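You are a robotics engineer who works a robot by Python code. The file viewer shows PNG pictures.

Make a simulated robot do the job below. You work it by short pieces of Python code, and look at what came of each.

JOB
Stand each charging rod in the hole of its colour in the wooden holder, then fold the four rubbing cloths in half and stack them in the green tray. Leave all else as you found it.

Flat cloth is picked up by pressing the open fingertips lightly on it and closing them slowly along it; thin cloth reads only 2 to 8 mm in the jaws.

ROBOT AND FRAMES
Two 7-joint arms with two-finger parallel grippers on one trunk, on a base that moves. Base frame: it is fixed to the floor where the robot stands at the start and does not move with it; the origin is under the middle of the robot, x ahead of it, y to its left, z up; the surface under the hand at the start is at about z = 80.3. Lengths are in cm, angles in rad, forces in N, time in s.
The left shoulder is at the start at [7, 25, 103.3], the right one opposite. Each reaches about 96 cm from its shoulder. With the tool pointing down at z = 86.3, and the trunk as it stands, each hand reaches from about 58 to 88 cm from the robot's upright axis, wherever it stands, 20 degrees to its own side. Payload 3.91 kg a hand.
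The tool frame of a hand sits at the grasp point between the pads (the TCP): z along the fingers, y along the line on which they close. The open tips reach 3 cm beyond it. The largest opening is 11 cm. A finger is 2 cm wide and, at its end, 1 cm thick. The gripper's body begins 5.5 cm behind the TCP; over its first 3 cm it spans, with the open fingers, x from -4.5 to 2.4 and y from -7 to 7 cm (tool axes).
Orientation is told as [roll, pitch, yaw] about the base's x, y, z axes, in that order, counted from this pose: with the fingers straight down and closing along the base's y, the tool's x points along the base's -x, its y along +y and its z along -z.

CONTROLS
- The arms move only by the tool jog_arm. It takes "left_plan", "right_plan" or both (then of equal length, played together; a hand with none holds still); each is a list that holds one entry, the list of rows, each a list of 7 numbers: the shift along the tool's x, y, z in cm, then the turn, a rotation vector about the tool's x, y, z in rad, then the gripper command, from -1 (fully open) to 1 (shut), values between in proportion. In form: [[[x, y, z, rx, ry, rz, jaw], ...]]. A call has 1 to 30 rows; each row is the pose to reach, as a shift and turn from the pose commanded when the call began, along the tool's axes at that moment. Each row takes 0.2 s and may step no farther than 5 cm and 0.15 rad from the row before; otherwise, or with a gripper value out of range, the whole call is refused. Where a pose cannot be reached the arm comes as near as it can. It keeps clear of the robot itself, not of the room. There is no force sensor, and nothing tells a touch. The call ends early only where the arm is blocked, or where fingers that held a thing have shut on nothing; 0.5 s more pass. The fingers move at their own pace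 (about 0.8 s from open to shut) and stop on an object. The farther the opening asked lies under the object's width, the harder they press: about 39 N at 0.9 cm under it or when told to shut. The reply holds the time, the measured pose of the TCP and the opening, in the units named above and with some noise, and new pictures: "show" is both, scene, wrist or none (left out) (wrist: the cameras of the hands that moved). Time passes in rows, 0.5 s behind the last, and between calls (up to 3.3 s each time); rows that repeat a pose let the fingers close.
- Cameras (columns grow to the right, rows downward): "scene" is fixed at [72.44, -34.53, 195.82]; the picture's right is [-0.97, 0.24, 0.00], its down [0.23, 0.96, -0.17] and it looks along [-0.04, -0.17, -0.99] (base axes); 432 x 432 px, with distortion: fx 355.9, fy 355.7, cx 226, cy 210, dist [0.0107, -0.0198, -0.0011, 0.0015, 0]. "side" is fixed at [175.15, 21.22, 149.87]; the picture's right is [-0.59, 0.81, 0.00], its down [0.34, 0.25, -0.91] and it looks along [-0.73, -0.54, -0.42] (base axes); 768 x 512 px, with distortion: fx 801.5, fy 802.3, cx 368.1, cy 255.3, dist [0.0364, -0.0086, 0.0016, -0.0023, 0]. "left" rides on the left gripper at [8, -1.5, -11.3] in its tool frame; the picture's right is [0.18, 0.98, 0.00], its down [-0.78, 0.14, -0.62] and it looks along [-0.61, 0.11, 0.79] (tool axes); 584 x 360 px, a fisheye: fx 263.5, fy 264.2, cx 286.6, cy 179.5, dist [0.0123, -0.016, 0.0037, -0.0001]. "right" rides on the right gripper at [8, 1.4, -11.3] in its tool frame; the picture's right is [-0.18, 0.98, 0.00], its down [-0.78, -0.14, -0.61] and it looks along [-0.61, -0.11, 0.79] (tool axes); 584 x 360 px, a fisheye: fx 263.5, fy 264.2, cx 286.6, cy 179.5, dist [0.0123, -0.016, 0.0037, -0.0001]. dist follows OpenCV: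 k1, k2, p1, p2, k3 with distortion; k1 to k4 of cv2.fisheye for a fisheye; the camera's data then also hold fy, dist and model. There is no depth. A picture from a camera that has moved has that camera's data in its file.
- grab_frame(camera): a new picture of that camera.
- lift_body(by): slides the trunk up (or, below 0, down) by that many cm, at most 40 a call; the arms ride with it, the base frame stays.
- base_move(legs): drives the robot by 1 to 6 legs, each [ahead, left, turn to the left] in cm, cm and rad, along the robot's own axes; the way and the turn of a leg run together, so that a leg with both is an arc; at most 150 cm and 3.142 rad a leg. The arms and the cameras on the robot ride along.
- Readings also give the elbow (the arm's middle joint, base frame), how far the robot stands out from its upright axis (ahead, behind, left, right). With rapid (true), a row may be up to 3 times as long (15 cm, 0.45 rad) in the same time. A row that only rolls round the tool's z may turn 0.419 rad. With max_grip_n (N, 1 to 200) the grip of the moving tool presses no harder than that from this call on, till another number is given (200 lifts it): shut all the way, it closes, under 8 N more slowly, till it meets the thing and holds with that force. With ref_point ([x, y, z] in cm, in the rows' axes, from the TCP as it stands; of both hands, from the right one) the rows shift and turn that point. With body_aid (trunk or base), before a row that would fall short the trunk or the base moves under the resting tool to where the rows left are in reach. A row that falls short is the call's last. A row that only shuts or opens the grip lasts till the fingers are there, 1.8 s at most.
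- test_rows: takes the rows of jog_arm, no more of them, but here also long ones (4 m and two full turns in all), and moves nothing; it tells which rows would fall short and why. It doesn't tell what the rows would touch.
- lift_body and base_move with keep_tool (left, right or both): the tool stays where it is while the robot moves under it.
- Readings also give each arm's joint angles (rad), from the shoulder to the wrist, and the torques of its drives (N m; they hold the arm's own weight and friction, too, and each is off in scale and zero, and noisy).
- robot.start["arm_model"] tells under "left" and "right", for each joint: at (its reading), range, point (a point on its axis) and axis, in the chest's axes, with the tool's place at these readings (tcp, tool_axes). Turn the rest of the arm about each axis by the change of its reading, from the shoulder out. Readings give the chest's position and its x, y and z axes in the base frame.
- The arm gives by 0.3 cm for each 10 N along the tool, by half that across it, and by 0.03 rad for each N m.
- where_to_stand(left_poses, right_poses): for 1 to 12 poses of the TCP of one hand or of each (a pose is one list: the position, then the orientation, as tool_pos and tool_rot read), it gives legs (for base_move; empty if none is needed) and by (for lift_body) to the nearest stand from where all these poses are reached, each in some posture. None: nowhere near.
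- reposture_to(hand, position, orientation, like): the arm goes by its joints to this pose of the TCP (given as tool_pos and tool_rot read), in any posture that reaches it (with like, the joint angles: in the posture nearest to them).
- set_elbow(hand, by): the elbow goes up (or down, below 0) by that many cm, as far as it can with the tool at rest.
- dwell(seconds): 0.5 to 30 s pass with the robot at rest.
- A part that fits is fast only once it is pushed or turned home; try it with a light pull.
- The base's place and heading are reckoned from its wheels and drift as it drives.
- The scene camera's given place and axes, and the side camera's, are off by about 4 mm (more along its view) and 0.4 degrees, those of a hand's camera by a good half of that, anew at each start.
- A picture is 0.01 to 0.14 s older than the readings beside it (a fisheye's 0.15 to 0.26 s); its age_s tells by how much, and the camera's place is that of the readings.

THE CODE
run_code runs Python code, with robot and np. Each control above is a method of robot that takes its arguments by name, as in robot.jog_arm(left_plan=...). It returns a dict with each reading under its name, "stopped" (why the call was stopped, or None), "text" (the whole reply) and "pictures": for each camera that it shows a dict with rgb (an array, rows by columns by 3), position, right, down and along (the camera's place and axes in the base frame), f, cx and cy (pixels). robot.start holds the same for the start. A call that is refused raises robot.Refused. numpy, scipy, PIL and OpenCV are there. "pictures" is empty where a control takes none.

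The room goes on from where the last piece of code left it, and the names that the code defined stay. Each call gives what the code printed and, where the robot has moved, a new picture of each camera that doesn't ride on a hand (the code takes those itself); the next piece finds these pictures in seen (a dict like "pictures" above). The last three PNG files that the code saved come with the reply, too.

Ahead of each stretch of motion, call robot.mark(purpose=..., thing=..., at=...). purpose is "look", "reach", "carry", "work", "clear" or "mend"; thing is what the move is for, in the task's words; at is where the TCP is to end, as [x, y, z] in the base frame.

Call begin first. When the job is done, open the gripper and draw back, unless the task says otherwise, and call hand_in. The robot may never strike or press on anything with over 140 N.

Request:
begin()

```text
The code runs in /workdir/runs/start0.
time: 0.0
left_tool_pos: [49.46, -8.84, 96.99]
left_tool_rot: [0.0, 0.002, 0.003]
left_gripper_width: 11.0
left_joint angles: [1.667, 0.108, -1.342, 1.642, -1.457, 1.798, -1.58]
left_joint torques: [21.18, 0.67, 13.46, -0.7, 0.21, -0.29, -0.04]
left_elbow: [46.81, 27.39, 107.59]
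right_tool_pos: [41.66, -55.83, 97.51]
right_tool_rot: [-0.007, -0.004, 0.001]
right_gripper_width: 11.0
right_joint angles: [0.281, 1.955, -0.22, 1.911, 1.934, -1.52, 0.234]
right_joint torques: [9.34, 20.91, 9.24, -3.55, -0.08, 0.19, -0.07]
right_elbow: [4.79, -62.28, 117.79]
trunk travel left (down, up): [-46.8, 47.2]
robot x, y, heading: [-0.31, -0.21, -0.005]
stands out: [55.0, 29.0, 33.0, 70.0]
chest position: [0.31, -0.22, 103.25]
chest axes: [[1.0, 0.0, -0.0031], [0.0, 1.0, 0.0021], [0.0031, -0.0021, 1.0]]
at 0 s; pictures: scene, side
```

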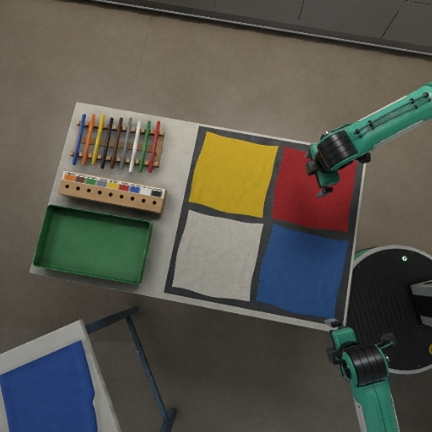

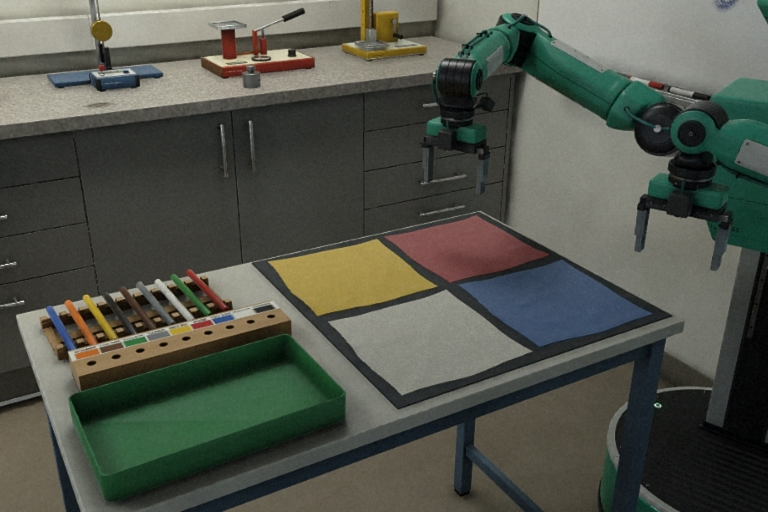

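```python
import cv2, json
from PIL import Image
st=robot.start
print(st.keys())
for k,v in st['pictures'].items():
    print(k,{a:(b if a!='rgb' else b.shape) for a,b in v.items()})
print(st['arm_model'])
print(st['text'])
sc=st['pictures']['scene']['rgb']; sd=st['pictures']['side']['rgb']
Image.fromarray(sc[85:300,20:200]).resize((1080,1290),Image.LANCZOS).save('a.png')
Image.fromarray(sd[250:512,0:370]).resize((1480,1048),Image.LANCZOS).save('b.png')
Image.fromarray(sc).resize((1296,1296),Image.LANCZOS).save('c.png')
```

```text
dict_keys(['stopped', 'text', 'time', 'left_tool_pos', 'left_tool_rot', 'left_gripper_width', 'left_joint angles', 'left_joint torques', 'left_elbow', 'right_tool_pos', 'right_tool_rot', 'right_gripper_width', 'right_joint angles', 'right_joint torques', 'right_elbow', 'trunk travel left (down, up)', 'robot x, y, heading', 'stands out', 'chest position', 'chest axes', 'pictures', 'arm_model'])
scene {'position': array([ 72.44, -34.53, 195.82]), 'right': array([-0.9719,  0.2355,  0.    ]), 'down': array([ 0.2321,  0.9577, -0.1699]), 'along': array([-0.04  , -0.1651, -0.9855]), 'f': 355.9, 'cx': 226.0, 'cy': 210.0, 'fy': 355.7, 'dist': array([ 0.0107, -0.0198, -0.0011,  0.0015,  0.    ]), 'model': 'radial', 'age_s': 0.092, 'rgb': (432, 432, 3)}
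right {'position': array([ 33.59, -54.42, 108.84]), 'right': array([ 0.1766,  0.9842, -0.0056]), 'down': array([ 0.774 , -0.1353,  0.6185]), 'along': array([ 0.608 , -0.1136, -0.7857]), 'f': 263.5, 'cx': 286.6, 'cy': 179.5, 'fy': 264.2, 'dist': array([ 0.0123, -0.016 ,  0.0037, -0.0001]), 'model': 'fisheye', 'age_s': 0.194, 'rgb': (360, 584, 3)}
left {'position': array([ 41.37, -10.27, 108.37]), 'right': array([-1.811e-01,  9.835e-01,  2.000e-04]), 'down': array([0.7757, 0.1426, 0.6148]), 'along': array([ 0.6045,  0.1115, -0.7887]), 'f': 263.5, 'cx': 286.6, 'cy': 179.5, 'fy': 264.2, 'dist': array([ 0.0123, -0.016 ,  0.0037, -0.0001]), 'model': 'fisheye', 'age_s': 0.229, 'rgb': (360, 584, 3)}
side {'position': array([175.15,  21.22, 149.87]), 'right': array([-0.5918,  0.8061,  0.    ]), 'down': array([ 0.3392,  0.249 , -0.9072]), 'along': array([-0.7312, -0.5369, -0.4208]), 'f': 801.5, 'cx': 368.1, 'cy': 255.3, 'fy': 802.3, 'dist': array([ 0.0364, -0.0086,  0.0016, -0.0023,  0.    ]), 'model': 'radial', 'age_s': 0.099, 'rgb': (512, 768, 3)}
{'left': {'at': [1.66627, 0.10751, -1.34286, 1.64323, -1.45822, 1.79839, -1.579], 'range': [[-1.15192, 2.96706], [-0.40143, 2.56563], [-2.56563, 2.56563], [0.03491, 2.51327], [-2.86234, 2.86234], [-2.00713, 2.00713], [-3.00197, 3.00197]], 'point': [[6.68, 17.66, 0.02], [6.68, 25.22, 0.0], [18.55, 26.51, 1.17], [46.42, 27.58, 4.38], [48.52, 16.13, 7.33], [48.77, -8.35, 13.11], [48.8, -8.37, 7.61]], 'axis': [[0.0, -1.0, 0.0021], [-0.0985, 0.0021, 0.9951], [-0.9894, -0.1075, -0.0977], [0.1201, -0.2268, -0.9665], [-0.01, 0.9732, -0.2296], [0.9999, 0.0115, 0.0052], [-0.0052, 0.0041, 1.0]], 'slides': [False, False, False, False, False, False, False], 'tcp': [48.87, -8.43, -5.89], 'tool_axes': [[-1.0, -0.0033, -0.0052], [-0.0033, 1.0, -0.0041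], [0.0052, -0.0041, -1.0]]}, 'right': {'at': [0.28117, 1.95407, -0.21974, 1.91044, 1.9347, -1.51948, 0.23318], 'range': [[-1.15192, 2.96706], [-0.40143, 2.56563], [-2.56563, 2.56563], [0.03491, 2.51327], [-2.86234, 2.86234], [-2.00713, 2.00713], [-3.00197, 3.00197]], 'point': [[6.68, -17.22, 0.09], [6.68, -24.78, 0.11], [5.42, -35.9, 4.44], [4.47, -62.01, 14.7], [16.44, -61.07, 14.91], [40.89, -55.23, 13.77], [40.94, -55.28, 8.27]], 'axis': [[0.0, -1.0, 0.0021], [-0.9599, -0.0006, -0.2804], [-0.1049, -0.9267, 0.361], [-0.0446, 0.367, 0.9292], [0.9717, 0.232, -0.045], [0.2328, -0.9724, 0.0123], [0.009, -0.0105, -0.9999]], 'slides': [False, False, False, False, False, False, False], 'tcp': [41.06, -55.43, -5.23], 'tool_axes': [[-1.0, -0.002, -0.009], [-0.0019, 0.9999, -0.0105], [0.009, -0.0105, -0.9999]]}}
time: 0.0
left_tool_pos: [49.46, -8.84, 96.99]
left_tool_rot: [0.0, 0.002, 0.003]
left_gripper_width: 11.0
left_joint angles: [1.667, 0.108, -1.342, 1.642, -1.457, 1.798, -1.58]
left_joint torques: [21.18, 0.67, 13.46, -0.7, 0.21, -0.29, -0.04]
left_elbow: [46.81, 27.39, 107.59]
right_tool_pos: [41.66, -55.83, 97.51]
right_tool_rot: [-0.007, -0.004, 0.001]
right_gripper_width: 11.0
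right_joint angles: [0.281, 1.955, -0.22, 1.911, 1.934, -1.52, 0.234]
right_joint torques: [9.34, 20.91, 9.24, -3.55, -0.08, 0.19, -0.07]
right_elbow: [4.79, -62.28, 117.79]
trunk travel left (down, up): [-46.8, 47.2]
robot x, y, heading: [-0.31, -0.21, -0.005]
stands out: [55.0, 29.0, 33.0, 70.0]
chest position: [0.31, -0.22, 103.25]
chest axes: [[1.0, 0.0, -0.0031], [0.0, 1.0, 0.0021], [0.0031, -0.0021, 1.0]]
at 0 s; pictures: a.png, b.png, c.png
```

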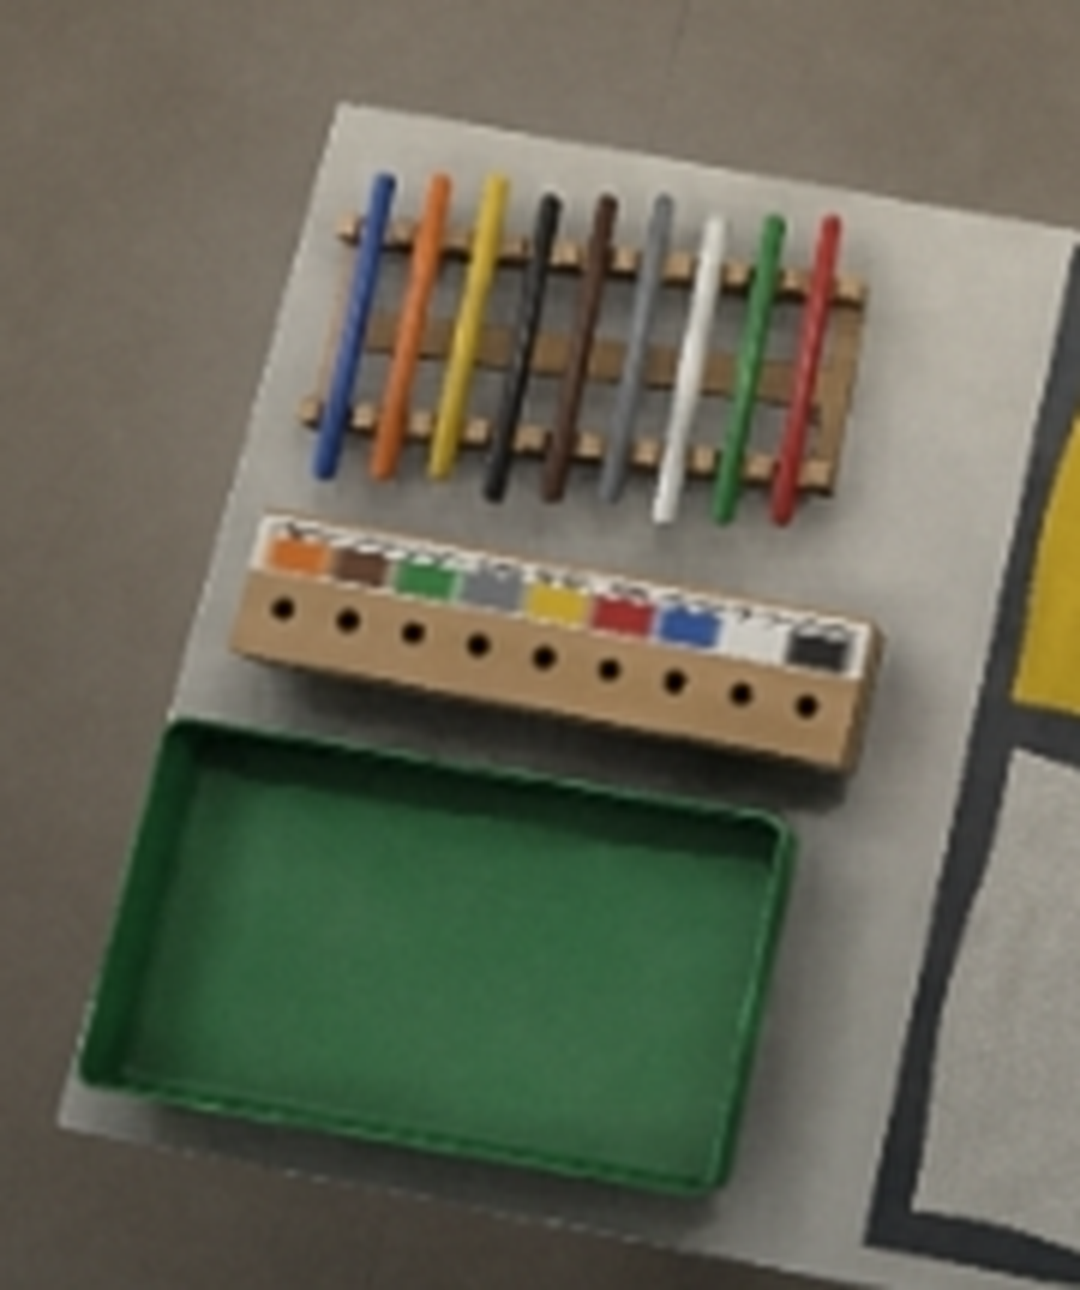

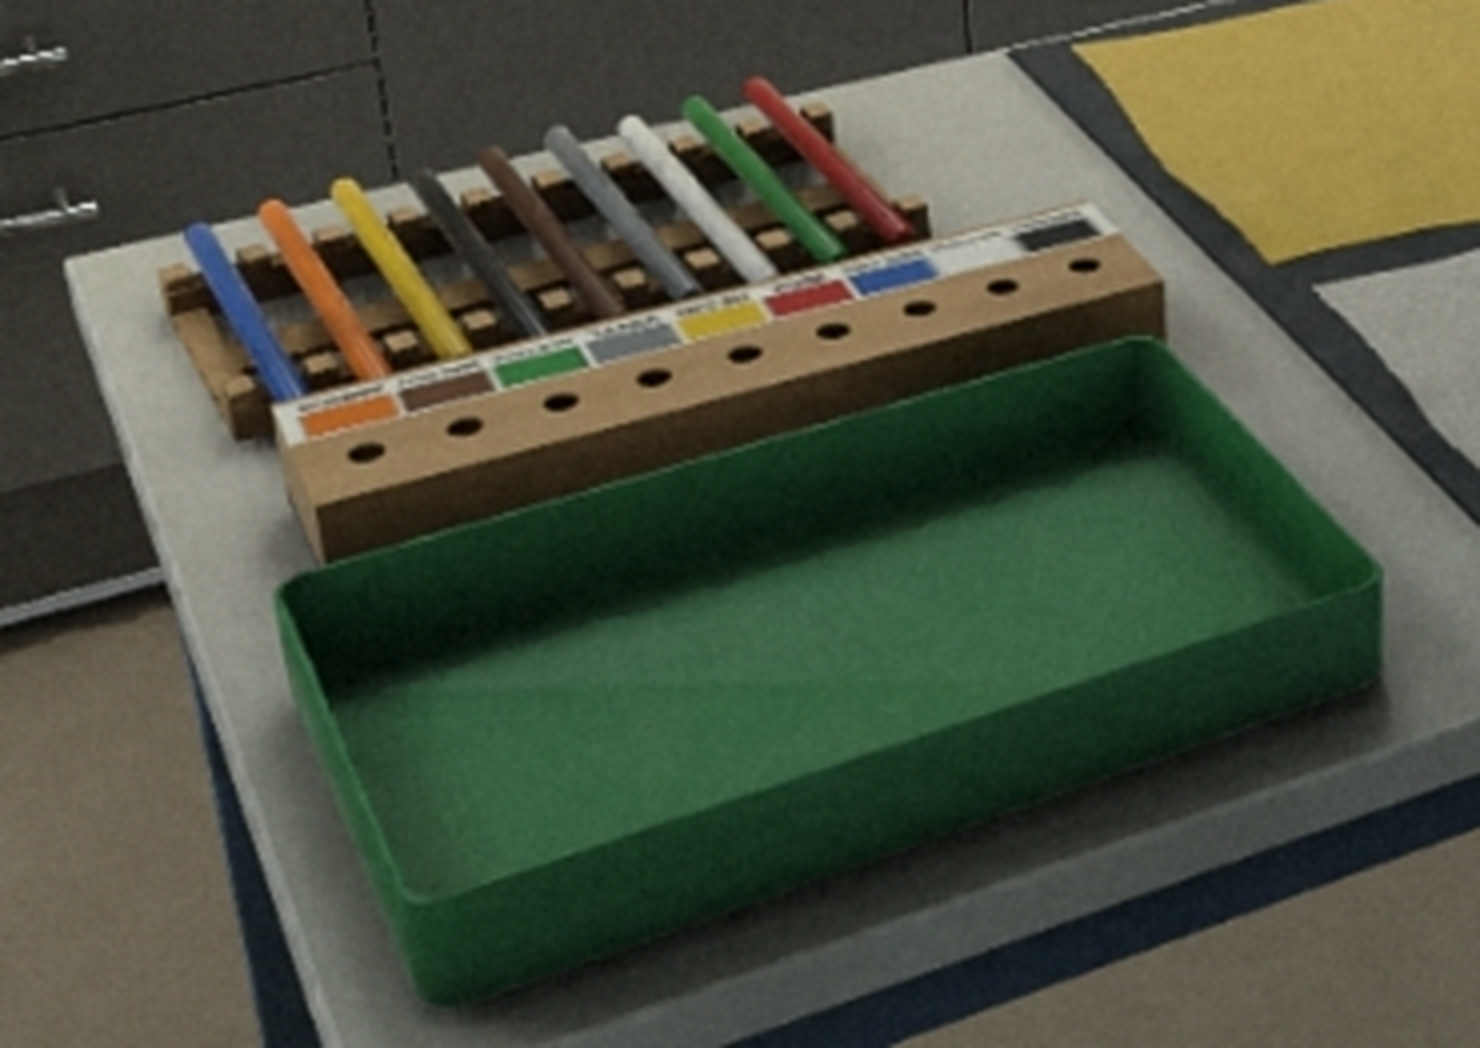

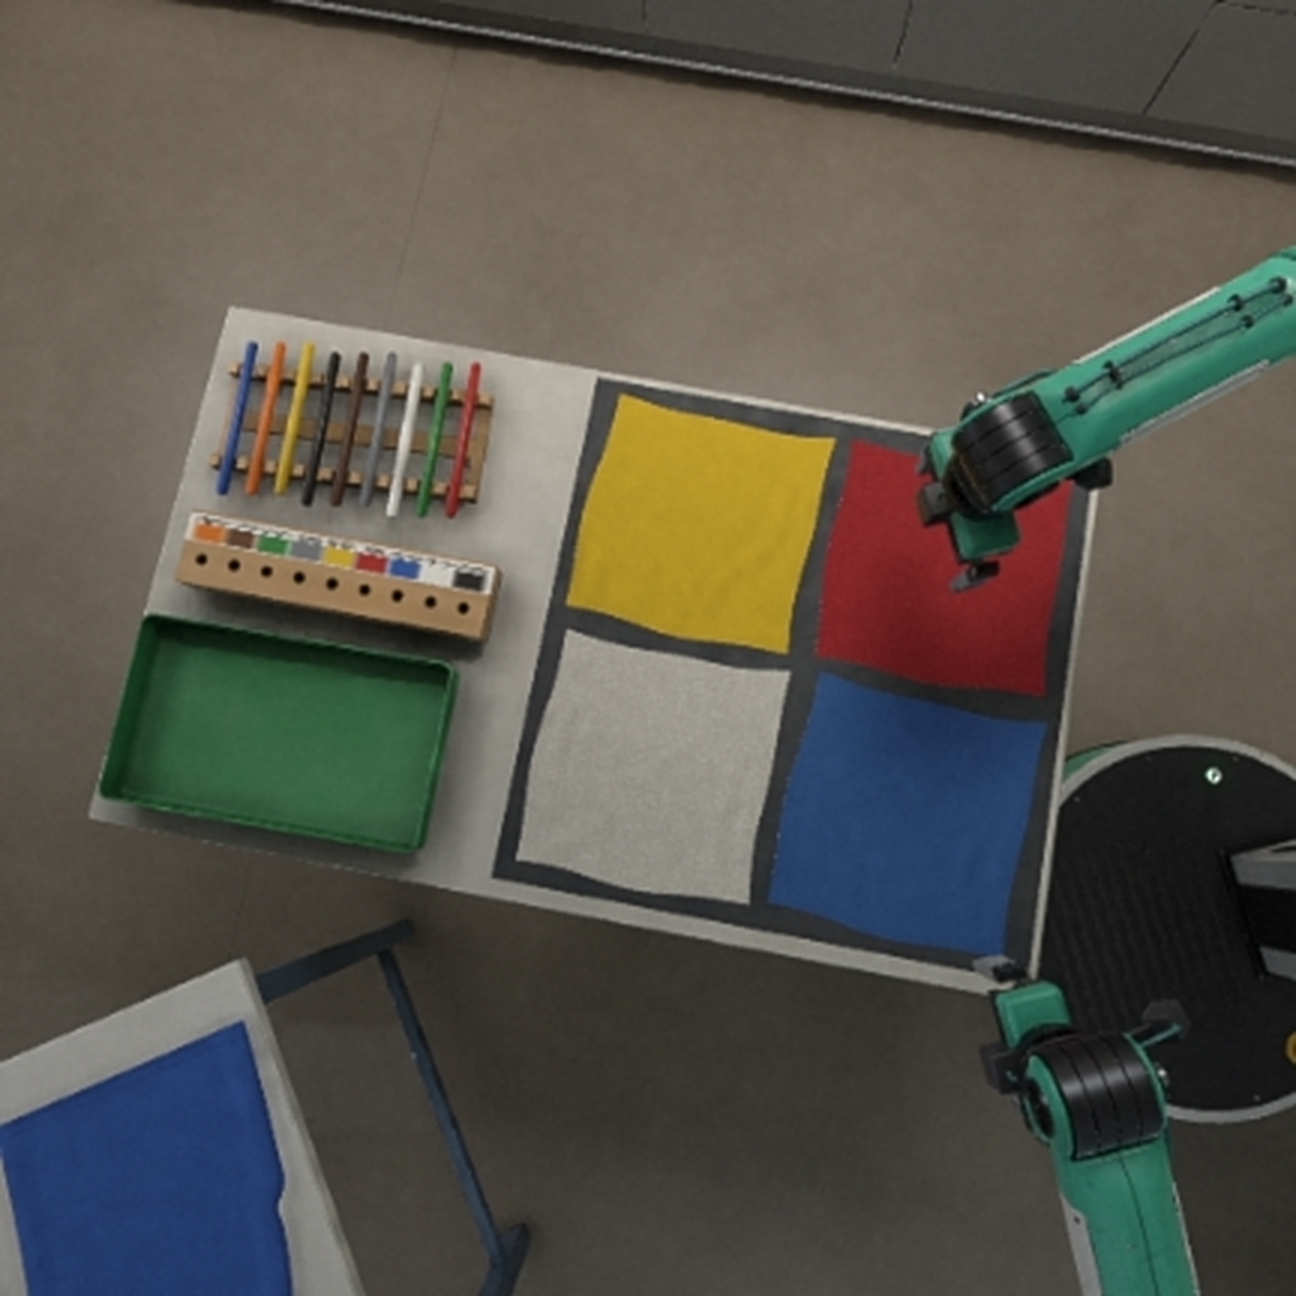

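```python
from scipy.spatial.transform import Rotation as Rot
def camK(p): return np.array([[p['f'],0,p['cx']],[0,p.get('fy',p['f']),p['cy']],[0,0,1.]])
def camR(p):
    M=np.array([p['right'],p['down'],p['along']]).T
    u,s,vt=np.linalg.svd(M); return u@vt
def ray(p,uv):
    uv=np.array(uv,float).reshape(-1,1,2)
    if p['model']=='fisheye': n=cv2.fisheye.undistortPoints(uv,camK(p),np.array(p['dist'],float))
    else: n=cv2.undistortPoints(uv,camK(p),np.array(p['dist'],float))
    n=n.reshape(-1,2); d=np.c_[n,np.ones(len(n))]@camR(p).T
    return d/np.linalg.norm(d,axis=1)[:,None]
def onz(p,uv,z):
    d=ray(p,uv); o=np.array(p['position']); t=(z-o[2])/d[:,2]
    return (o+d*t[:,None]).squeeze()
def proj(p,X):
    X=np.array(X,float).reshape(-1,3); c=(X-np.array(p['position']))@camR(p)
    if p['model']=='fisheye':
        r=np.hypot(c[:,0],c[:,1]); th=np.arctan2(r,c[:,2]); k=p['dist']
        td=th*(1+k[0]*th**2+k[1]*th**4+k[2]*th**6+k[3]*th**8)
        s=td/np.maximum(r,1e-9)
        return np.c_[p['f']*c[:,0]*s+p['cx'],p['fy']*c[:,1]*s+p['cy']].squeeze()
    uv,_=cv2.projectPoints(c,np.zeros(3),np.zeros(3),camK(p),np.array(p['dist'],float))
    return uv.reshape(-1,2).squeeze()
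def tri(obs):
    A=np.zeros((3,3));b=np.zeros(3)
    for p,uv in obs:
        d=ray(p,uv)[0];M=np.eye(3)-np.outer(d,d);A+=M;b+=M@np.array(p['position'])
    X=np.linalg.solve(A,b)
    return X,[np.round(proj(p,X)-np.array(uv),1) for p,uv in obs]
np.set_printoptions(precision=2,suppress=True,linewidth=160)
S=st['pictures']['scene'];D=st['pictures']['side']
a=lambda x,y:((x+.5)/6-.5+20,(y+.5)/6-.5+85)
b=lambda x,y:((x+.5)/4-.5,(y+.5)/4-.5+250)
c=lambda x,y:((x+.5)/3-.5,(y+.5)/3-.5)
hs=[(283,608),(348,620),(413,632),(478,645),(544,657),(609,669),(674,681),(740,693),(806,706)]
hd=[(366,452),(464,426),(561,401),(653,377),(744,353),(832,330),(918,308),(1001,286),(1083,265)]
for s_,d_ in zip(hs,hd): print('hole',*tri([(S,a(*s_)),(D,b(*d_))]))
rs=[(385,178),(440,178),(497,178),(549,198),(606,198),(663,198),(715,218),(774,218),(833,218)]
rd=[(196,228),(270,204),(343,183),(420,174),(490,152),(556,129),(629,120),(693,101),(757,81)]
for s_,d_ in zip(rs,rd): print('rod far',*tri([(S,a(*s_)),(D,b(*d_))]))
print('tablecorner',tri([(S,a(340,102)),(D,b(66,260))]))
print('mat corner',tri([(S,c(598,379)),(D,b(1004,52))]))
print('mat corner',tri([(S,c(492,877)),(D,(399,408))]))
print('tray',tri([(S,a(172,722)),(D,b(283,585))]),tri([(S,a(788,822)),(D,b(1150,338))]),tri([(S,a(718,1188)),(D,b(1380,575))]),tri([(S,a(85,1080)),(D,b(410,900))]))
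print('holder',tri([(S,a(232,648)),(D,b(318,505))]),tri([(S,a(265,512)),(D,b(274,405))]),tri([(S,a(843,770)),(D,b(1164,278))]))
for n,u in dict(t1=(230,307),t2=(90,818),t3=(1035,997),t4=(1100,480)).items(): print(n,onz(S,c(*u),80.3))
for n,us in dict(yel=[(619,394),(835,438),(788,653),(567,604)],wh=[(567,630),(790,671),(750,903),(516,859)],blue=[(820,673),(1046,724),(1003,957),(769,900)],red=[(852,440),(1072,480),(1045,695),(816,654)]).items(): print(n,onz(S,[c(*u) for u in us],80.5))
Image.fromarray(st['pictures']['left']['rgb']).resize((1168,720),Image.LANCZOS).save('a.png')
Image.fromarray(st['pictures']['right']['rgb']).resize((1168,720),Image.LANCZOS).save('b.png')
```

```text
hole [116.26 -73.3   84.  ] [array([-0.9, -0.7]), array([2.3, 0.8])]
hole [112.96 -71.82  84.01] [array([-0.9, -0.7]), array([2.2, 0.8])]
hole [109.64 -70.32  84.03] [array([-0.8, -0.6]), array([2. , 0.7])]
hole [106.38 -68.8   84.04] [array([-0.9, -0.7]), array([2.1, 0.7])]
hole [103.05 -67.32  84.05] [array([-0.8, -0.7]), array([2. , 0.6])]
hole [ 99.76 -65.83  84.06] [array([-0.8, -0.6]), array([1.8, 0.5])]
hole [ 96.48 -64.35  84.07] [array([-0.7, -0.6]), array([1.6, 0.5])]
hole [ 93.18 -62.88  84.08] [array([-0.7, -0.6]), array([1.6, 0.4])]
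hole [ 89.88 -61.35  84.09] [array([-0.6, -0.6]), array([1.5, 0.4])]
rod far [107.44 -97.55  81.87] [array([-1.1, -0.8]), array([2.4, 1. ])]
rod far [104.34 -96.72  82.  ] [array([-1. , -0.8]), array([2.1, 0.9])]
rod far [101.17 -95.94  81.96] [array([-0.9, -0.7]), array([1.9, 0.8])]
rod far [ 98.5  -94.07  81.88] [array([-0.8, -0.6]), array([1.7, 0.7])]
rod far [ 95.32 -93.25  81.95] [array([-0.7, -0.6]), array([1.5, 0.6])]
rod far [ 92.17 -92.44  82.08] [array([-0.7, -0.6]), array([1.6, 0.6])]
rod far [ 89.52 -90.55  82.06] [array([-0.6, -0.5]), array([1.3, 0.5])]
rod far [ 86.29 -89.81  81.98] [array([-0.6, -0.5]), array([1.3, 0.5])]
rod far [ 83.03 -89.    81.99] [array([-0.6, -0.5]), array([1.2, 0.4])]
tablecorner (array([ 109.97, -104.25,   79.24]), [array([-1. , -0.7]), array([2.1, 0.9])])
mat corner (array([ 70.08, -85.13,  79.63]), [array([-0.8, -0.8]), array([1.9, 0.5])])
mat corner (array([ 93.37, -32.99,  79.59]), [array([-0.3, -0.3]), array([0.9, 0.1])])
tray (array([123.15, -68.58,  83.82]), [array([-1.1, -0.7]), array([2.6, 0.9])]) (array([ 92.17, -55.57,  83.66]), [array([-0.7, -0.7]), array([1.9, 0.4])]) (array([ 99.59, -37.87,  83.57]), [array([-1., -1.]), array([3.1, 0.5])]) (array([130.74, -51.08,  83.63]), [array([-1.7, -1.1]), array([4.8, 1.4])])
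holder (array([119.38, -71.84,  83.86]), [array([-1.1, -0.7]), array([2.6, 0.9])]) (array([116.33, -78.8 ,  84.09]), [array([-1. , -0.7]), array([2.4, 0.9])]) (array([ 88.76, -57.62,  84.16]), [array([-1. , -0.9]), array([2.6, 0.6])])
t1 [ 109.35 -103.11   80.3 ]
t2 [133.63 -48.97  80.3 ]
t3 [41.04 -7.81 80.3 ]
t4 [ 17.82 -59.46  80.3 ]
yel [[ 67.96 -82.08  80.5 ]
 [ 45.43 -71.21  80.5 ]
 [ 56.77 -48.68  80.5 ]
 [ 79.03 -59.69  80.5 ]]
wh [[ 79.67 -56.85  80.5 ]
 [ 57.06 -46.71  80.5 ]
 [ 67.36 -23.92  80.5 ]
 [ 90.29 -34.12  80.5 ]]
blue [[ 53.94 -45.73  80.5 ]
 [ 31.74 -34.63  80.5 ]
 [ 43.16 -12.46  80.5 ]
 [ 65.34 -23.75  80.5 ]]
red [[ 43.63 -70.53  80.5 ]
 [ 20.95 -60.16  80.5 ]
 [ 30.93 -37.67  80.5 ]
 [ 53.83 -47.85  80.5 ]]
at 0 s; pictures: a.png, b.png
```

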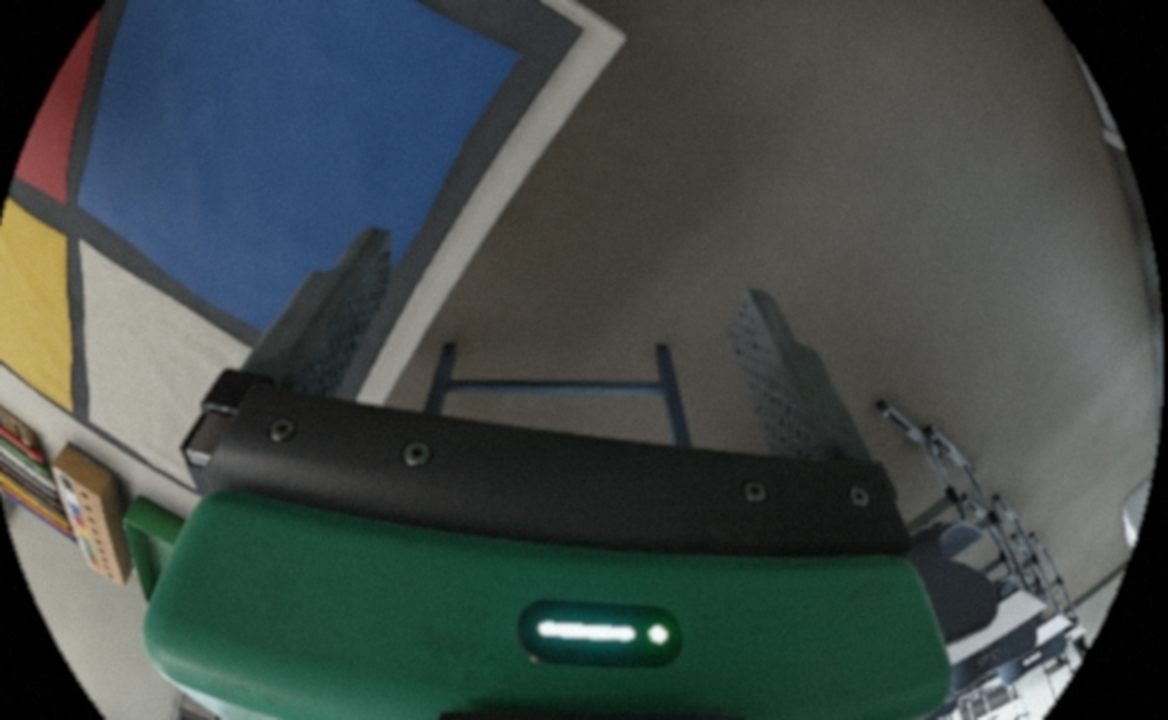

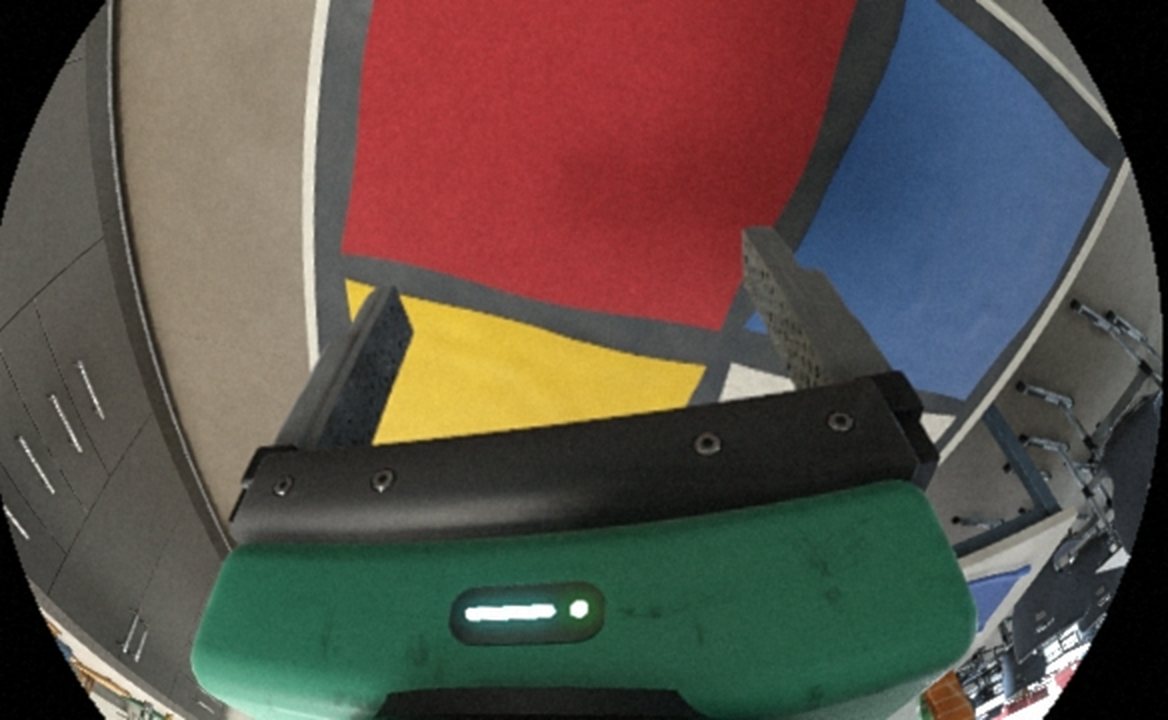

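```python
ang=np.arctan2(-73.3+61.35,116.26-89.88); print(np.degrees(ang))
U=np.array([np.cos(ang),np.sin(ang),0]);V=np.array([-np.sin(ang),np.cos(ang),0]);Z=np.array([0,0,1.])
TM=np.array([U,V,Z]).T
def T(X): return np.array(X)@TM      # base->table
def W(x): return np.array(x,float)@TM.T
print('cab floor',T(onz(S,[c(290,2),c(800,88),c(1290,168)],0)))
print('cab floor side',T(onz(D,[(2,408),(40,398)],0)))
print('wall floor',T(onz(D,[(668,362),(710,383)],0)))
for z in (85,90): print('counter front',z,T(onz(D,[(0,128),(250,98),(519,66)],z)),'back',T(onz(D,[(10,80),(440,35)],z)))
print('table corners',T(onz(S,[c(230,307),c(90,818),c(1035,997),c(1100,480)],80.3)))
print('table corners side',T(onz(D,[(17,315),(683,322),(481,211)],80.3)))
print('leg foot',T(onz(D,[(463,495)],0)))
print('other foot',T(onz(S,[c(412,930),c(262,990),c(525,1230),c(490,1290)],3)))
for z in (60,75): print('other top',z,T(onz(S,[c(243,958),c(0,1060),c(365,1296)],z)))
L0=st['pictures']['left']
print('feet from left',T(onz(L0,[(225,172),(331,173)],3)))
print('base ring',T(onz(S,[c(1190,737),c(1230,1120),c(1060,830)],28)))
print('holes',T([[116.26,-73.3,84],[89.88,-61.35,84.09]]))
rn=[(323,474),(383,476),(440,476),(494,498),(552,498),(610,498),(663,520),(723,520),(783,521)]
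for f_,n_ in zip(rs,rn):
    p,q=T(onz(S,[a(*f_),a(*n_)],82.7));print(p,q,np.linalg.norm(p-q),np.degrees(np.arctan2(q[0]-p[0],q[1]-p[1])))
print('holes S',T(onz(S,[a(*h) for h in hs],84.8)))
print('tray',T(onz(S,[a(168,718),a(795,818),a(722,1195),a(78,1085)],84.5)))
for n,us in dict(yel=[(619,394),(835,438),(788,653),(567,604)],wh=[(567,630),(790,671),(750,903),(516,859)],blue=[(820,673),(1046,724),(1003,957),(769,900)],red=[(852,440),(1072,480),(1045,695),(816,654)]).items(): print(n,T(onz(S,[c(*u) for u in us],80.5))[:,:2].tolist())
Image.fromarray(sd).resize((1536,1024),Image.LANCZOS).save('a.png')
```

```text
-24.370274082653534
cab floor [[ 190.41 -149.42    0.  ]
 [  83.34 -149.38    0.  ]
 [ -16.11 -150.02    0.  ]]
cab floor side [[ 147.65 -147.44    0.  ]
 [ 136.57 -147.21    0.  ]]
wall floor [[-54.99 -63.48   0.  ]
 [-57.02 -47.82   0.  ]]
counter front 85 [[ 131.89 -158.49   85.  ]
 [  55.61 -157.65   85.  ]
 [ -55.2  -154.45   85.  ]] back [[ 120.69 -223.     85.  ]
 [ -67.72 -228.01   85.  ]]
counter front 90 [[ 133.35 -139.21   90.  ]
 [  62.95 -138.44   90.  ]
 [ -39.32 -135.49   90.  ]] back [[ 123.01 -198.75   90.  ]
 [ -50.88 -203.37   90.  ]]
table corners [[142.15 -48.8   80.3 ]
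 [141.93  10.53  80.3 ]
 [ 40.61   9.82  80.3 ]
 [ 40.77 -46.81  80.3 ]]
table corners side [[143.46 -47.76  80.3 ]
 [ 42.87  11.8   80.3 ]
 [ 42.16 -47.66  80.3 ]]
leg foot [ 45.27 -43.77   0.  ]
other foot [[122.43  26.67   3.  ]
 [145.71  41.38   3.  ]
 [ 92.84  70.52   3.  ]
 [ 96.62  80.67   3.  ]]
other top 60 [[129.59  25.46  60.  ]
 [155.62  42.67  60.  ]
 [105.99  59.78  60.  ]]
other top 75 [[124.14  22.48  75.  ]
 [147.29  37.79  75.  ]
 [103.14  53.01  75.  ]]
feet from left [[123.16  26.34   3.  ]
 [ 93.24  70.56   3.  ]]
base ring [[  4.02 -28.3   28.  ]
 [ -7.87  26.97  28.  ]
 [ 22.12 -10.29  28.  ]]
holes [[136.15 -18.8   84.  ]
 [107.19 -18.8   84.09]]
[137.26 -43.99  82.7 ] [136.24 -26.57  82.7 ] 17.448980243942707 -3.3423551634211104
[134.21 -44.57  82.7 ] [132.97 -27.08  82.7 ] 17.535265753636548 -4.061616005963345
[131.05 -45.18  82.7 ] [129.89 -27.67  82.7 ] 17.543494384727246 -3.8060258744050173
[127.89 -44.56  82.7 ] [126.67 -27.01  82.7 ] 17.593991373942632 -3.9792039789059914
[124.74 -45.16  82.7 ] [123.54 -27.61  82.7 ] 17.5960222244605 -3.9026424680680534
[121.58 -45.76  82.7 ] [120.41 -28.2   82.7 ] 17.59812212516002 -3.8268144748433963
[118.44 -45.15  82.7 ] [117.26 -27.53  82.7 ] 17.655455597427892 -3.8198759324892757
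[115.18 -45.77  82.7 ] [114.03 -28.15  82.7 ] 17.65799850468345 -3.735789400662888
[111.93 -46.39  82.7 ] [110.79 -28.71  82.7 ] 17.716443460376507 -3.681603309953333
holes S [[135.39 -18.52  84.8 ]
 [131.81 -18.53  84.8 ]
 [128.24 -18.54  84.8 ]
 [124.66 -18.5   84.8 ]
 [121.06 -18.53  84.8 ]
 [117.51 -18.54  84.8 ]
 [113.96 -18.55  84.8 ]
 [110.37 -18.57  84.8 ]
 [106.78 -18.54  84.8 ]]
tray [[139.99 -11.61  84.5 ]
 [106.1  -12.62  84.5 ]
 [105.47   7.07  84.5 ]
 [139.38   7.88  84.5 ]]
yel [[95.7720438263067, -46.72991265196215], [70.7646544072028, -46.12033632651783], [71.79778859415086, -20.915584609086675], [96.62100177508889, -21.757531571773992]]
wh [[96.02861257791812, -18.911340660032955], [71.24792880137822, -19.001910956277214], [71.22475368300435, 6.0044050002570115], [96.31938762658376, 6.178650357340354]]
blue [[68.00672171943403, -19.393503550065596], [43.201680929385226, -18.45242773234371], [44.45761936852438, 6.459677156182569], [69.31953522133745, 5.329097384589612]]
red [[68.84200369952835, -46.24197392655609], [43.90946851362527, -46.15615947640601], [43.714543926848066, -21.552934573571424], [68.77937295271968, -21.375710261236524]]
at 0 s; pictures: a.png
```

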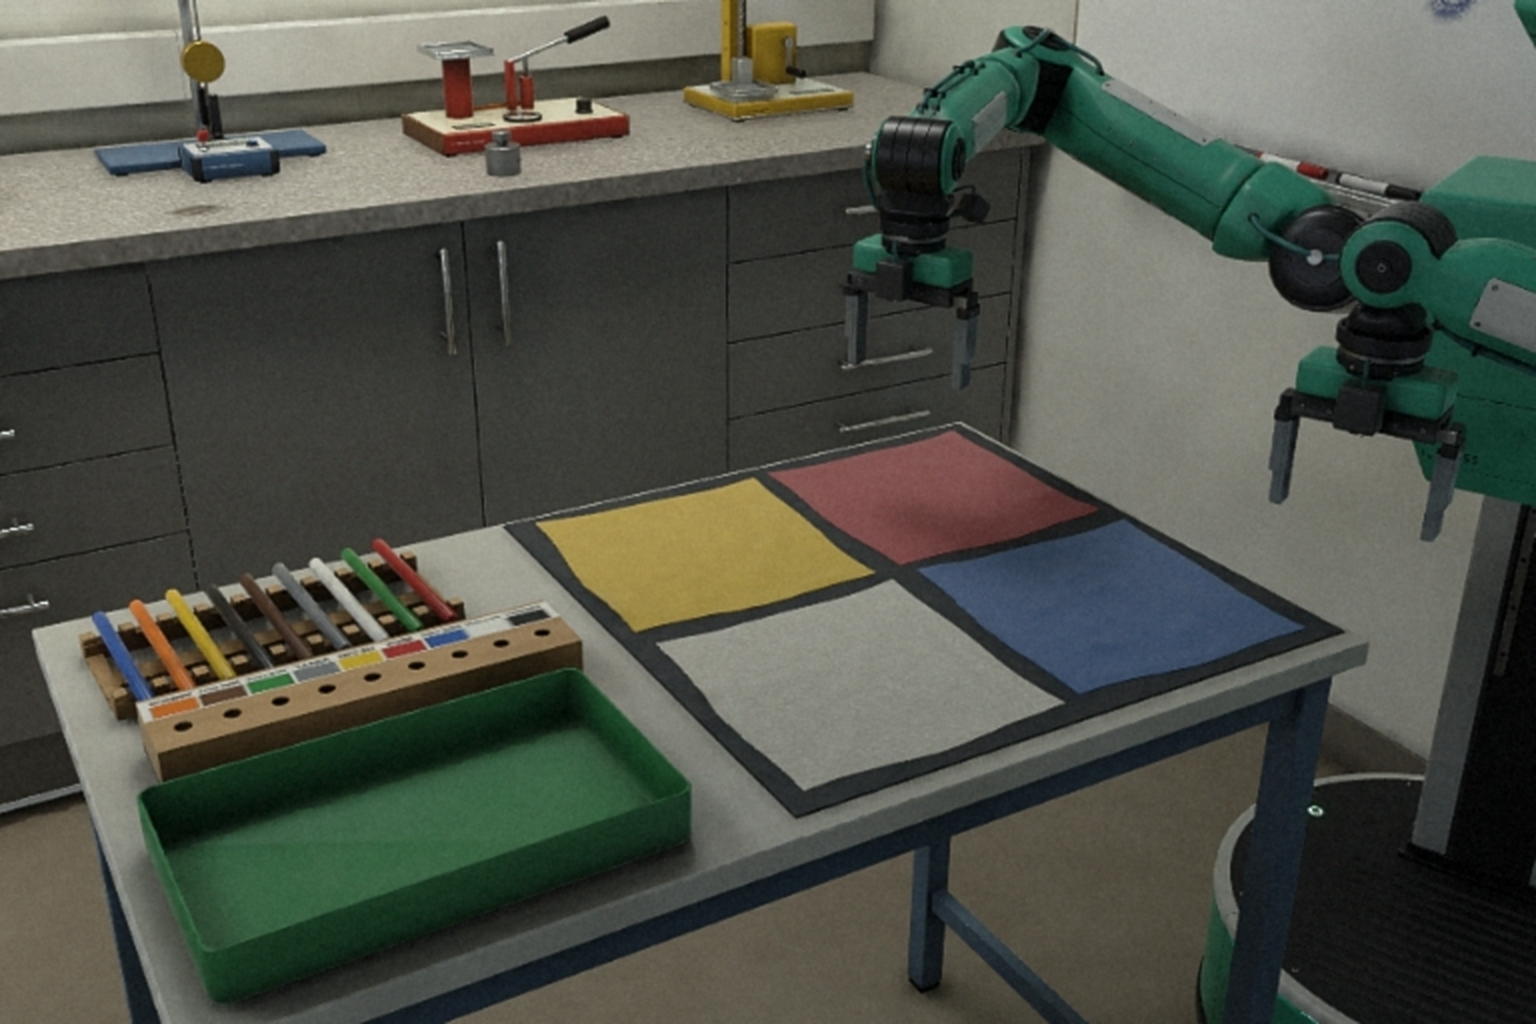

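```python
from scipy.optimize import least_squares
AM=st['arm_model']
def fk(hand,q,pts=False):
    m=AM[hand];R=np.eye(3);t=np.zeros(3);P=[]
    for i in range(7):
        ax=np.array(m['axis'][i]);ax=ax/np.linalg.norm(ax);p=np.array(m['point'][i])
        P.append(R@p+t)
        Ri=Rot.from_rotvec(ax*(q[i]-m['at'][i])).as_matrix()
        t=R@(p-Ri@p)+t;R=R@Ri
    Rt=np.array(m['tool_axes']).T
    u_,s_,v_=np.linalg.svd(Rt);Rt=u_@v_
    out=(R@np.array(m['tcp'])+t,R@Rt)
    return out+(np.array(P),) if pts else out
def ik(hand,p,R,q0,w=0.02,wm=0.3):
    rg=np.array(AM[hand]['range']);q0=np.clip(q0,rg[:,0]+1e-3,rg[:,1]-1e-3)
    def f(q):
        pp,RR=fk(hand,q)
        mg=np.maximum(0,0.3-np.minimum(q-rg[:,0],rg[:,1]-q))
        return np.r_[(pp-p)/5,Rot.from_matrix(RR@R.T).as_rotvec()*4,w*(q-q0),wm*mg]
    r=least_squares(f,q0,bounds=(rg[:,0],rg[:,1]),max_nfev=60)
    return r.x,np.linalg.norm(r.fun[:6]),np.min(np.minimum(r.x-rg[:,0],rg[:,1]-r.x))
R0=np.diag([-1.,1,-1])
def Rtab(theta,yaw=0,roll=0):
    # tool orientation in table frame: heading +v, tilt theta forward, yaw about z (deg)
    B=np.array([[0,-1,0],[1,0,0],[0,0,1.]])@R0
    return Rot.from_euler('z',yaw,degrees=True).as_matrix()@Rot.from_euler('y',roll,degrees=True).as_matrix()@Rot.from_euler('x',theta,degrees=True).as_matrix()@B
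print(Rtab(60))
def chest(p,R,bu,bv,h,hd=90):
    Rb=Rot.from_euler('z',hd,degrees=True).as_matrix()
    return Rb.T@(np.array(p)-[bu+0.0,bv,h])-[0.6,0,0],Rb.T@R
qR=np.array(st['right_joint angles']);qL=np.array(st['left_joint angles'])
for bu,bv,h in [(100,-90,103),(100,-90,115),(100,-90,125),(105,-85,115),(105,-85,125),(112,-88,118)]:
    print(bu,bv,h);q=qR.copy()
    for p,th in [((125,-40,97),0),((137,-37,84),-30),((111,-37,84),-30),((107,-20,95),60),((135,-20,89),60)]:
        q,e,m=ik('right',*chest(p,Rtab(th),bu,bv,h),q);print('  ',p,th,q,round(e,3),round(m,2),fk('right',q,True)[2][3])
```

```text
[[ 0.   -1.    0.  ]
 [-0.5   0.    0.87]
 [-0.87  0.   -0.5 ]]
100 -90 103
   (125, -40, 97) 0 [-0.78  2.29  0.94  2.01  2.03 -1.38  0.96] 0.0 0.28 [ 26.84 -53.79  18.98]
   (137, -37, 84) -30 [-0.99  2.39  0.59  1.6   2.28 -1.51  0.44] 0.004 0.16 [ 32.64 -51.28  15.2 ]
   (111, -37, 84) -30 [-1.15  2.57  0.99  1.77  2.31 -1.3   0.92] 1.051 0.0 [ 38.57 -45.14  13.25]
   (107, -20, 95) 60 [-1.15  2.57  1.12  1.93  0.7  -1.    1.7 ] 0.826 0.0 [ 38.54 -45.03  13.49]
   (135, -20, 89) 60 [-0.89  2.29  0.5   1.92  0.38 -0.62  1.89] 0.001 0.26 [ 28.73 -54.24  15.92]
100 -90 115
   (125, -40, 97) 0 [-0.9   2.35  0.75  2.07  1.86 -1.11  1.02] 0.002 0.22 [ 30.25 -52.39  17.03]
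   (137, -37, 84) -30 [-1.15  2.54  0.39  1.53  2.39 -1.22  0.31] 0.012 0.0 [ 37.99 -46.64  12.18]
   (111, -37, 84) -30 [-1.15  2.57  0.75  1.87  2.26 -0.94  0.84] 1.927 0.0 [ 38.56 -45.4   12.85]
   (107, -20, 95) 60 [-1.15  2.57  0.86  1.96  0.49 -0.8   1.94] 1.63 0.0 [ 38.57 -45.26  13.04]
   (135, -20, 89) 60 [-1.12  2.42  0.41  1.83 -0.02 -0.69  2.35] 0.005 0.03 [ 34.86 -50.73  11.8 ]
100 -90 125
   (125, -40, 97) 0 [ 0.97  0.91 -1.09  2.04  1.25 -1.71  1.02] 0.0 0.29 [ 28.61 -55.32 -13.68]
   (137, -37, 84) -30 [ 1.07  0.86 -1.45  1.39  1.56 -1.71  0.53] 0.0 0.29 [ 31.06 -53.82 -12.77]
   (111, -37, 84) -30 [ 1.08  0.43 -1.46  1.38  1.58 -1.7   0.95] 0.0 0.31 [ 39.6  -39.66 -17.18]
   (107, -20, 95) 60 [ 1.1   0.47 -1.5   1.71  0.09 -1.24  1.48] 0.0 0.77 [ 39.3  -41.19 -16.34]
   (135, -20, 89) 60 [ 1.    0.99 -1.51  1.68  0.01 -0.69  1.53] 0.0 0.83 [ 26.73 -57.09 -12.44]
105 -85 115
   (125, -40, 97) 0 [-0.93  2.4   0.84  2.22  1.81 -1.1   1.24] 0.003 0.17 [ 31.78 -50.78  17.36]
   (137, -37, 84) -30 [-1.15  2.48  0.51  1.74  2.25 -1.19  0.54] 0.007 0.0 [ 36.66 -48.68  11.7 ]
   (111, -37, 84) -30 [-1.15  2.57  0.79  2.    2.23 -0.86  0.98] 2.197 0.0 [ 38.57 -45.35  12.92]
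   (107, -20, 95) 60 [-1.15  2.57  0.92  2.08  0.5  -0.85  1.96] 2.057 0.0 [ 38.57 -45.21  13.13]
   (135, -20, 89) 60 [-1.13  2.43  0.44  2.01  0.03 -0.88  2.31] 0.006 0.03 [ 35.3  -50.18  11.93]
105 -85 125
   (125, -40, 97) 0 [ 1.01  0.86 -1.2   2.18  1.25 -1.72  1.23] 0.0 0.29 [ 30.36 -53.96 -13.73]
   (137, -37, 84) -30 [ 0.98  0.88 -1.38  1.61  1.54 -1.71  0.71] 0.0 0.3 [ 29.25 -54.5  -14.42]
   (111, -37, 84) -30 [ 1.    0.38 -1.42  1.5   1.53 -1.71  1.11] 0.0 0.3 [ 38.82 -37.99 -19.8 ]
   (107, -20, 95) 60 [ 1.12  0.39 -1.59  1.79  0.07 -1.4   1.58] 0.0 0.61 [ 40.7  -38.09 -16.3 ]
   (135, -20, 89) 60 [ 1.04  0.98 -1.63  1.86 -0.07 -0.87  1.65] 0.0 0.66 [ 27.16 -57.01 -11.96]
112 -88 118
   (125, -40, 97) 0 [-1.12  2.57  0.98  2.08  1.76 -1.11  1.35] 0.01 0.0 [ 38.19 -45.14  14.12]
   (137, -37, 84) -30 [-1.15  2.57  0.52  1.77  2.3  -1.01  0.6 ] 0.801 0.0 [ 38.49 -45.72  12.52]
   (111, -37, 84) -30 [-1.15  2.57  0.8   2.01  2.21 -0.71  1.01] 3.505 0.0 [ 38.57 -45.34  12.93]
   (107, -20, 95) 60 [-1.15  2.57  0.91  2.03  0.51 -0.68  1.94] 3.429 0.0 [ 38.57 -45.21  13.12]
   (135, -20, 89) 60 [-1.15  2.57  0.49  1.94  0.12 -0.79  2.34] 0.682 0.0 [ 38.47 -45.76  12.48]
at 0 s; pictures: none, as the robot has not moved
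```

```python
qn=np.array([0.9,0.7,-1.1,1.7,1.0,-1.3,1.0])
for bu,bv,h in [(100,-92,120),(100,-88,125),(100,-85,130),(100,-80,130),(105,-88,125),(105,-80,135)]:
    print(bu,bv,h)
    q=qn
    for p,th in [((124,-38,95),-15),((137,-37,84),-30),((111,-37,84),-30),((107,-20,95),60),((135,-20,89),60)]:
        q,e,m=ik('right',*chest(p,Rtab(th),bu,bv,h),q);print('  ',p,th,q,round(e,3),round(m,2),fk('right',q,True)[2][3])
P=fk('right',[0,0,0,0.035,0,0,0],True)[2];print(P)
def pose(p,Rt):
    Rw=TM@Rt
    return list(W(p))+list(Rot.from_matrix(Rw@R0.T).as_euler('xyz'))
print(robot.where_to_stand(right_poses=[pose((137,-37,84),Rtab(-30)),pose((111,-37,84),Rtab(-30)),pose((107,-20,95),Rtab(60)),pose((135,-20,89),Rtab(60))])['text'])
```

```text
100 -92 120
   (124, -38, 95) -15 [ 1.35  0.82 -1.45  1.76  1.63 -1.71  0.95] 0.0 0.29 [ 34.82 -52.64  -5.9 ]
   (137, -37, 84) -30 [ 1.28  0.86 -1.63  1.39  1.7  -1.71  0.53] 0.0 0.3 [ 33.02 -53.86  -7.9 ]
   (111, -37, 84) -30 [ 1.26  0.43 -1.61  1.38  1.76 -1.66  0.95] 0.0 0.35 [ 42.08 -39.74 -11.14]
   (107, -20, 95) 60 [ 1.28  0.47 -1.6   1.7   0.24 -1.23  1.52] 0.0 0.77 [ 41.7  -41.2  -10.27]
   (135, -20, 89) 60 [ 1.2   1.   -1.64  1.7   0.15 -0.7   1.5 ] 0.0 0.81 [ 28.45 -57.31  -8.35]
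100 -88 125
   (124, -38, 95) -15 [ 1.14  0.85 -1.33  1.87  1.5  -1.71  1.  ] 0.0 0.3 [ 32.14 -53.67 -10.89]
   (137, -37, 84) -30 [ 1.04  0.9  -1.43  1.47  1.56 -1.71  0.56] 0.0 0.3 [ 29.64 -54.92 -12.87]
   (111, -37, 84) -30 [ 1.05  0.46 -1.44  1.45  1.56 -1.7   0.99] 0.0 0.31 [ 38.77 -40.68 -17.8 ]
   (107, -20, 95) 60 [ 1.08  0.49 -1.51  1.77  0.07 -1.28  1.5 ] 0.0 0.72 [ 38.83 -41.8  -16.63]
   (135, -20, 89) 60 [ 0.99  1.02 -1.52  1.74 -0.02 -0.72  1.56] 0.0 0.77 [ 25.61 -57.89 -12.1 ]
100 -85 130
   (124, -38, 95) -15 [ 0.94  0.86 -1.22  1.91  1.37 -1.71  1.  ] 0.0 0.3 [ 29.36 -53.82 -15.58]
   (137, -37, 84) -30 [ 0.84  0.89 -1.27  1.48  1.43 -1.69  0.56] 0.0 0.31 [ 26.86 -54.78 -17.11]
   (111, -37, 84) -30 [ 0.89  0.45 -1.35  1.47  1.41 -1.71  0.99] 0.0 0.3 [ 35.58 -40.52 -22.7 ]
   (107, -20, 95) 60 [ 0.92  0.49 -1.45  1.78 -0.07 -1.28  1.49] 0.0 0.73 [ 35.68 -41.75 -21.67]
   (135, -20, 89) 60 [ 0.81  1.01 -1.43  1.73 -0.18 -0.71  1.63] 0.0 0.78 [ 23.49 -57.68 -15.36]
100 -80 130
   (124, -38, 95) -15 [ 0.86  0.92 -1.2   2.06  1.34 -1.7   1.08] 0.0 0.3 [ 26.74 -55.45 -16.02]
   (137, -37, 84) -30 [ 0.75  0.98 -1.25  1.64  1.42 -1.66  0.63] 0.0 0.34 [ 23.49 -57.01 -16.69]
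   (111, -37, 84) -30 [ 0.81  0.51 -1.33  1.63  1.38 -1.71  1.08] 0.0 0.3 [ 33.18 -42.51 -24.11]
   (107, -20, 95) 60 [ 0.88  0.52 -1.48  1.91 -0.12 -1.38  1.52] 0.0 0.6 [ 34.36 -42.91 -22.44]
   (135, -20, 89) 60 [ 0.78  1.09 -1.48  1.86 -0.26 -0.78  1.72] 0.0 0.65 [ 21.08 -59.34 -14.1 ]
105 -88 125
   (124, -38, 95) -15 [ 1.16  0.75 -1.35  1.86  1.5  -1.71  1.09] 0.0 0.3 [ 34.96 -50.59 -11.63]
   (137, -37, 84) -30 [ 1.04  0.83 -1.43  1.5   1.56 -1.71  0.67] 0.0 0.3 [ 31.35 -53.06 -13.86]
   (111, -37, 84) -30 [ 1.06  0.35 -1.45  1.4   1.56 -1.7   1.04] 0.0 0.31 [ 40.11 -36.72 -18.42]
   (107, -20, 95) 60 [ 1.14  0.37 -1.58  1.7   0.1  -1.33  1.56] 0.0 0.68 [ 41.29 -37.43 -15.57]
   (135, -20, 89) 60 [ 1.06  0.94 -1.62  1.77 -0.03 -0.83  1.62] 0.0 0.74 [ 28.67 -55.91 -12.17]
105 -80 135
   (124, -38, 95) -15 [ 0.81  0.78 -1.26  1.98  1.24 -1.66  1.13] 0.0 0.34 [ 28.77 -51.58 -19.82]
   (137, -37, 84) -30 [ 0.71  0.85 -1.28  1.57  1.36 -1.61  0.68] 0.0 0.4 [ 25.38 -53.66 -20.39]
   (111, -37, 84) -30 [ 0.76  0.36 -1.34  1.46  1.29 -1.67  1.06] 0.0 0.34 [ 33.25 -37.16 -27.18]
   (107, -20, 95) 60 [ 0.85  0.38 -1.55  1.74 -0.19 -1.36  1.59] 0.0 0.64 [ 35.23 -37.79 -24.78]
   (135, -20, 89) 60 [ 0.77  0.94 -1.56  1.77 -0.35 -0.86  1.8 ] 0.0 0.74 [ 24.24 -55.98 -17.84]
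[[  6.68 -17.22   0.09]
 [  6.68 -24.78   0.11]
 [  6.72 -24.8  -11.89]
 [  8.8  -24.86 -39.88]
 [  7.24 -24.89 -51.79]
 [  8.19 -24.94 -76.93]
 [  8.4  -24.95 -82.43]]
legs: [[90.0, -7.5, 0.0]]
by: 0.0
at 0 s; pictures: scene, side
```

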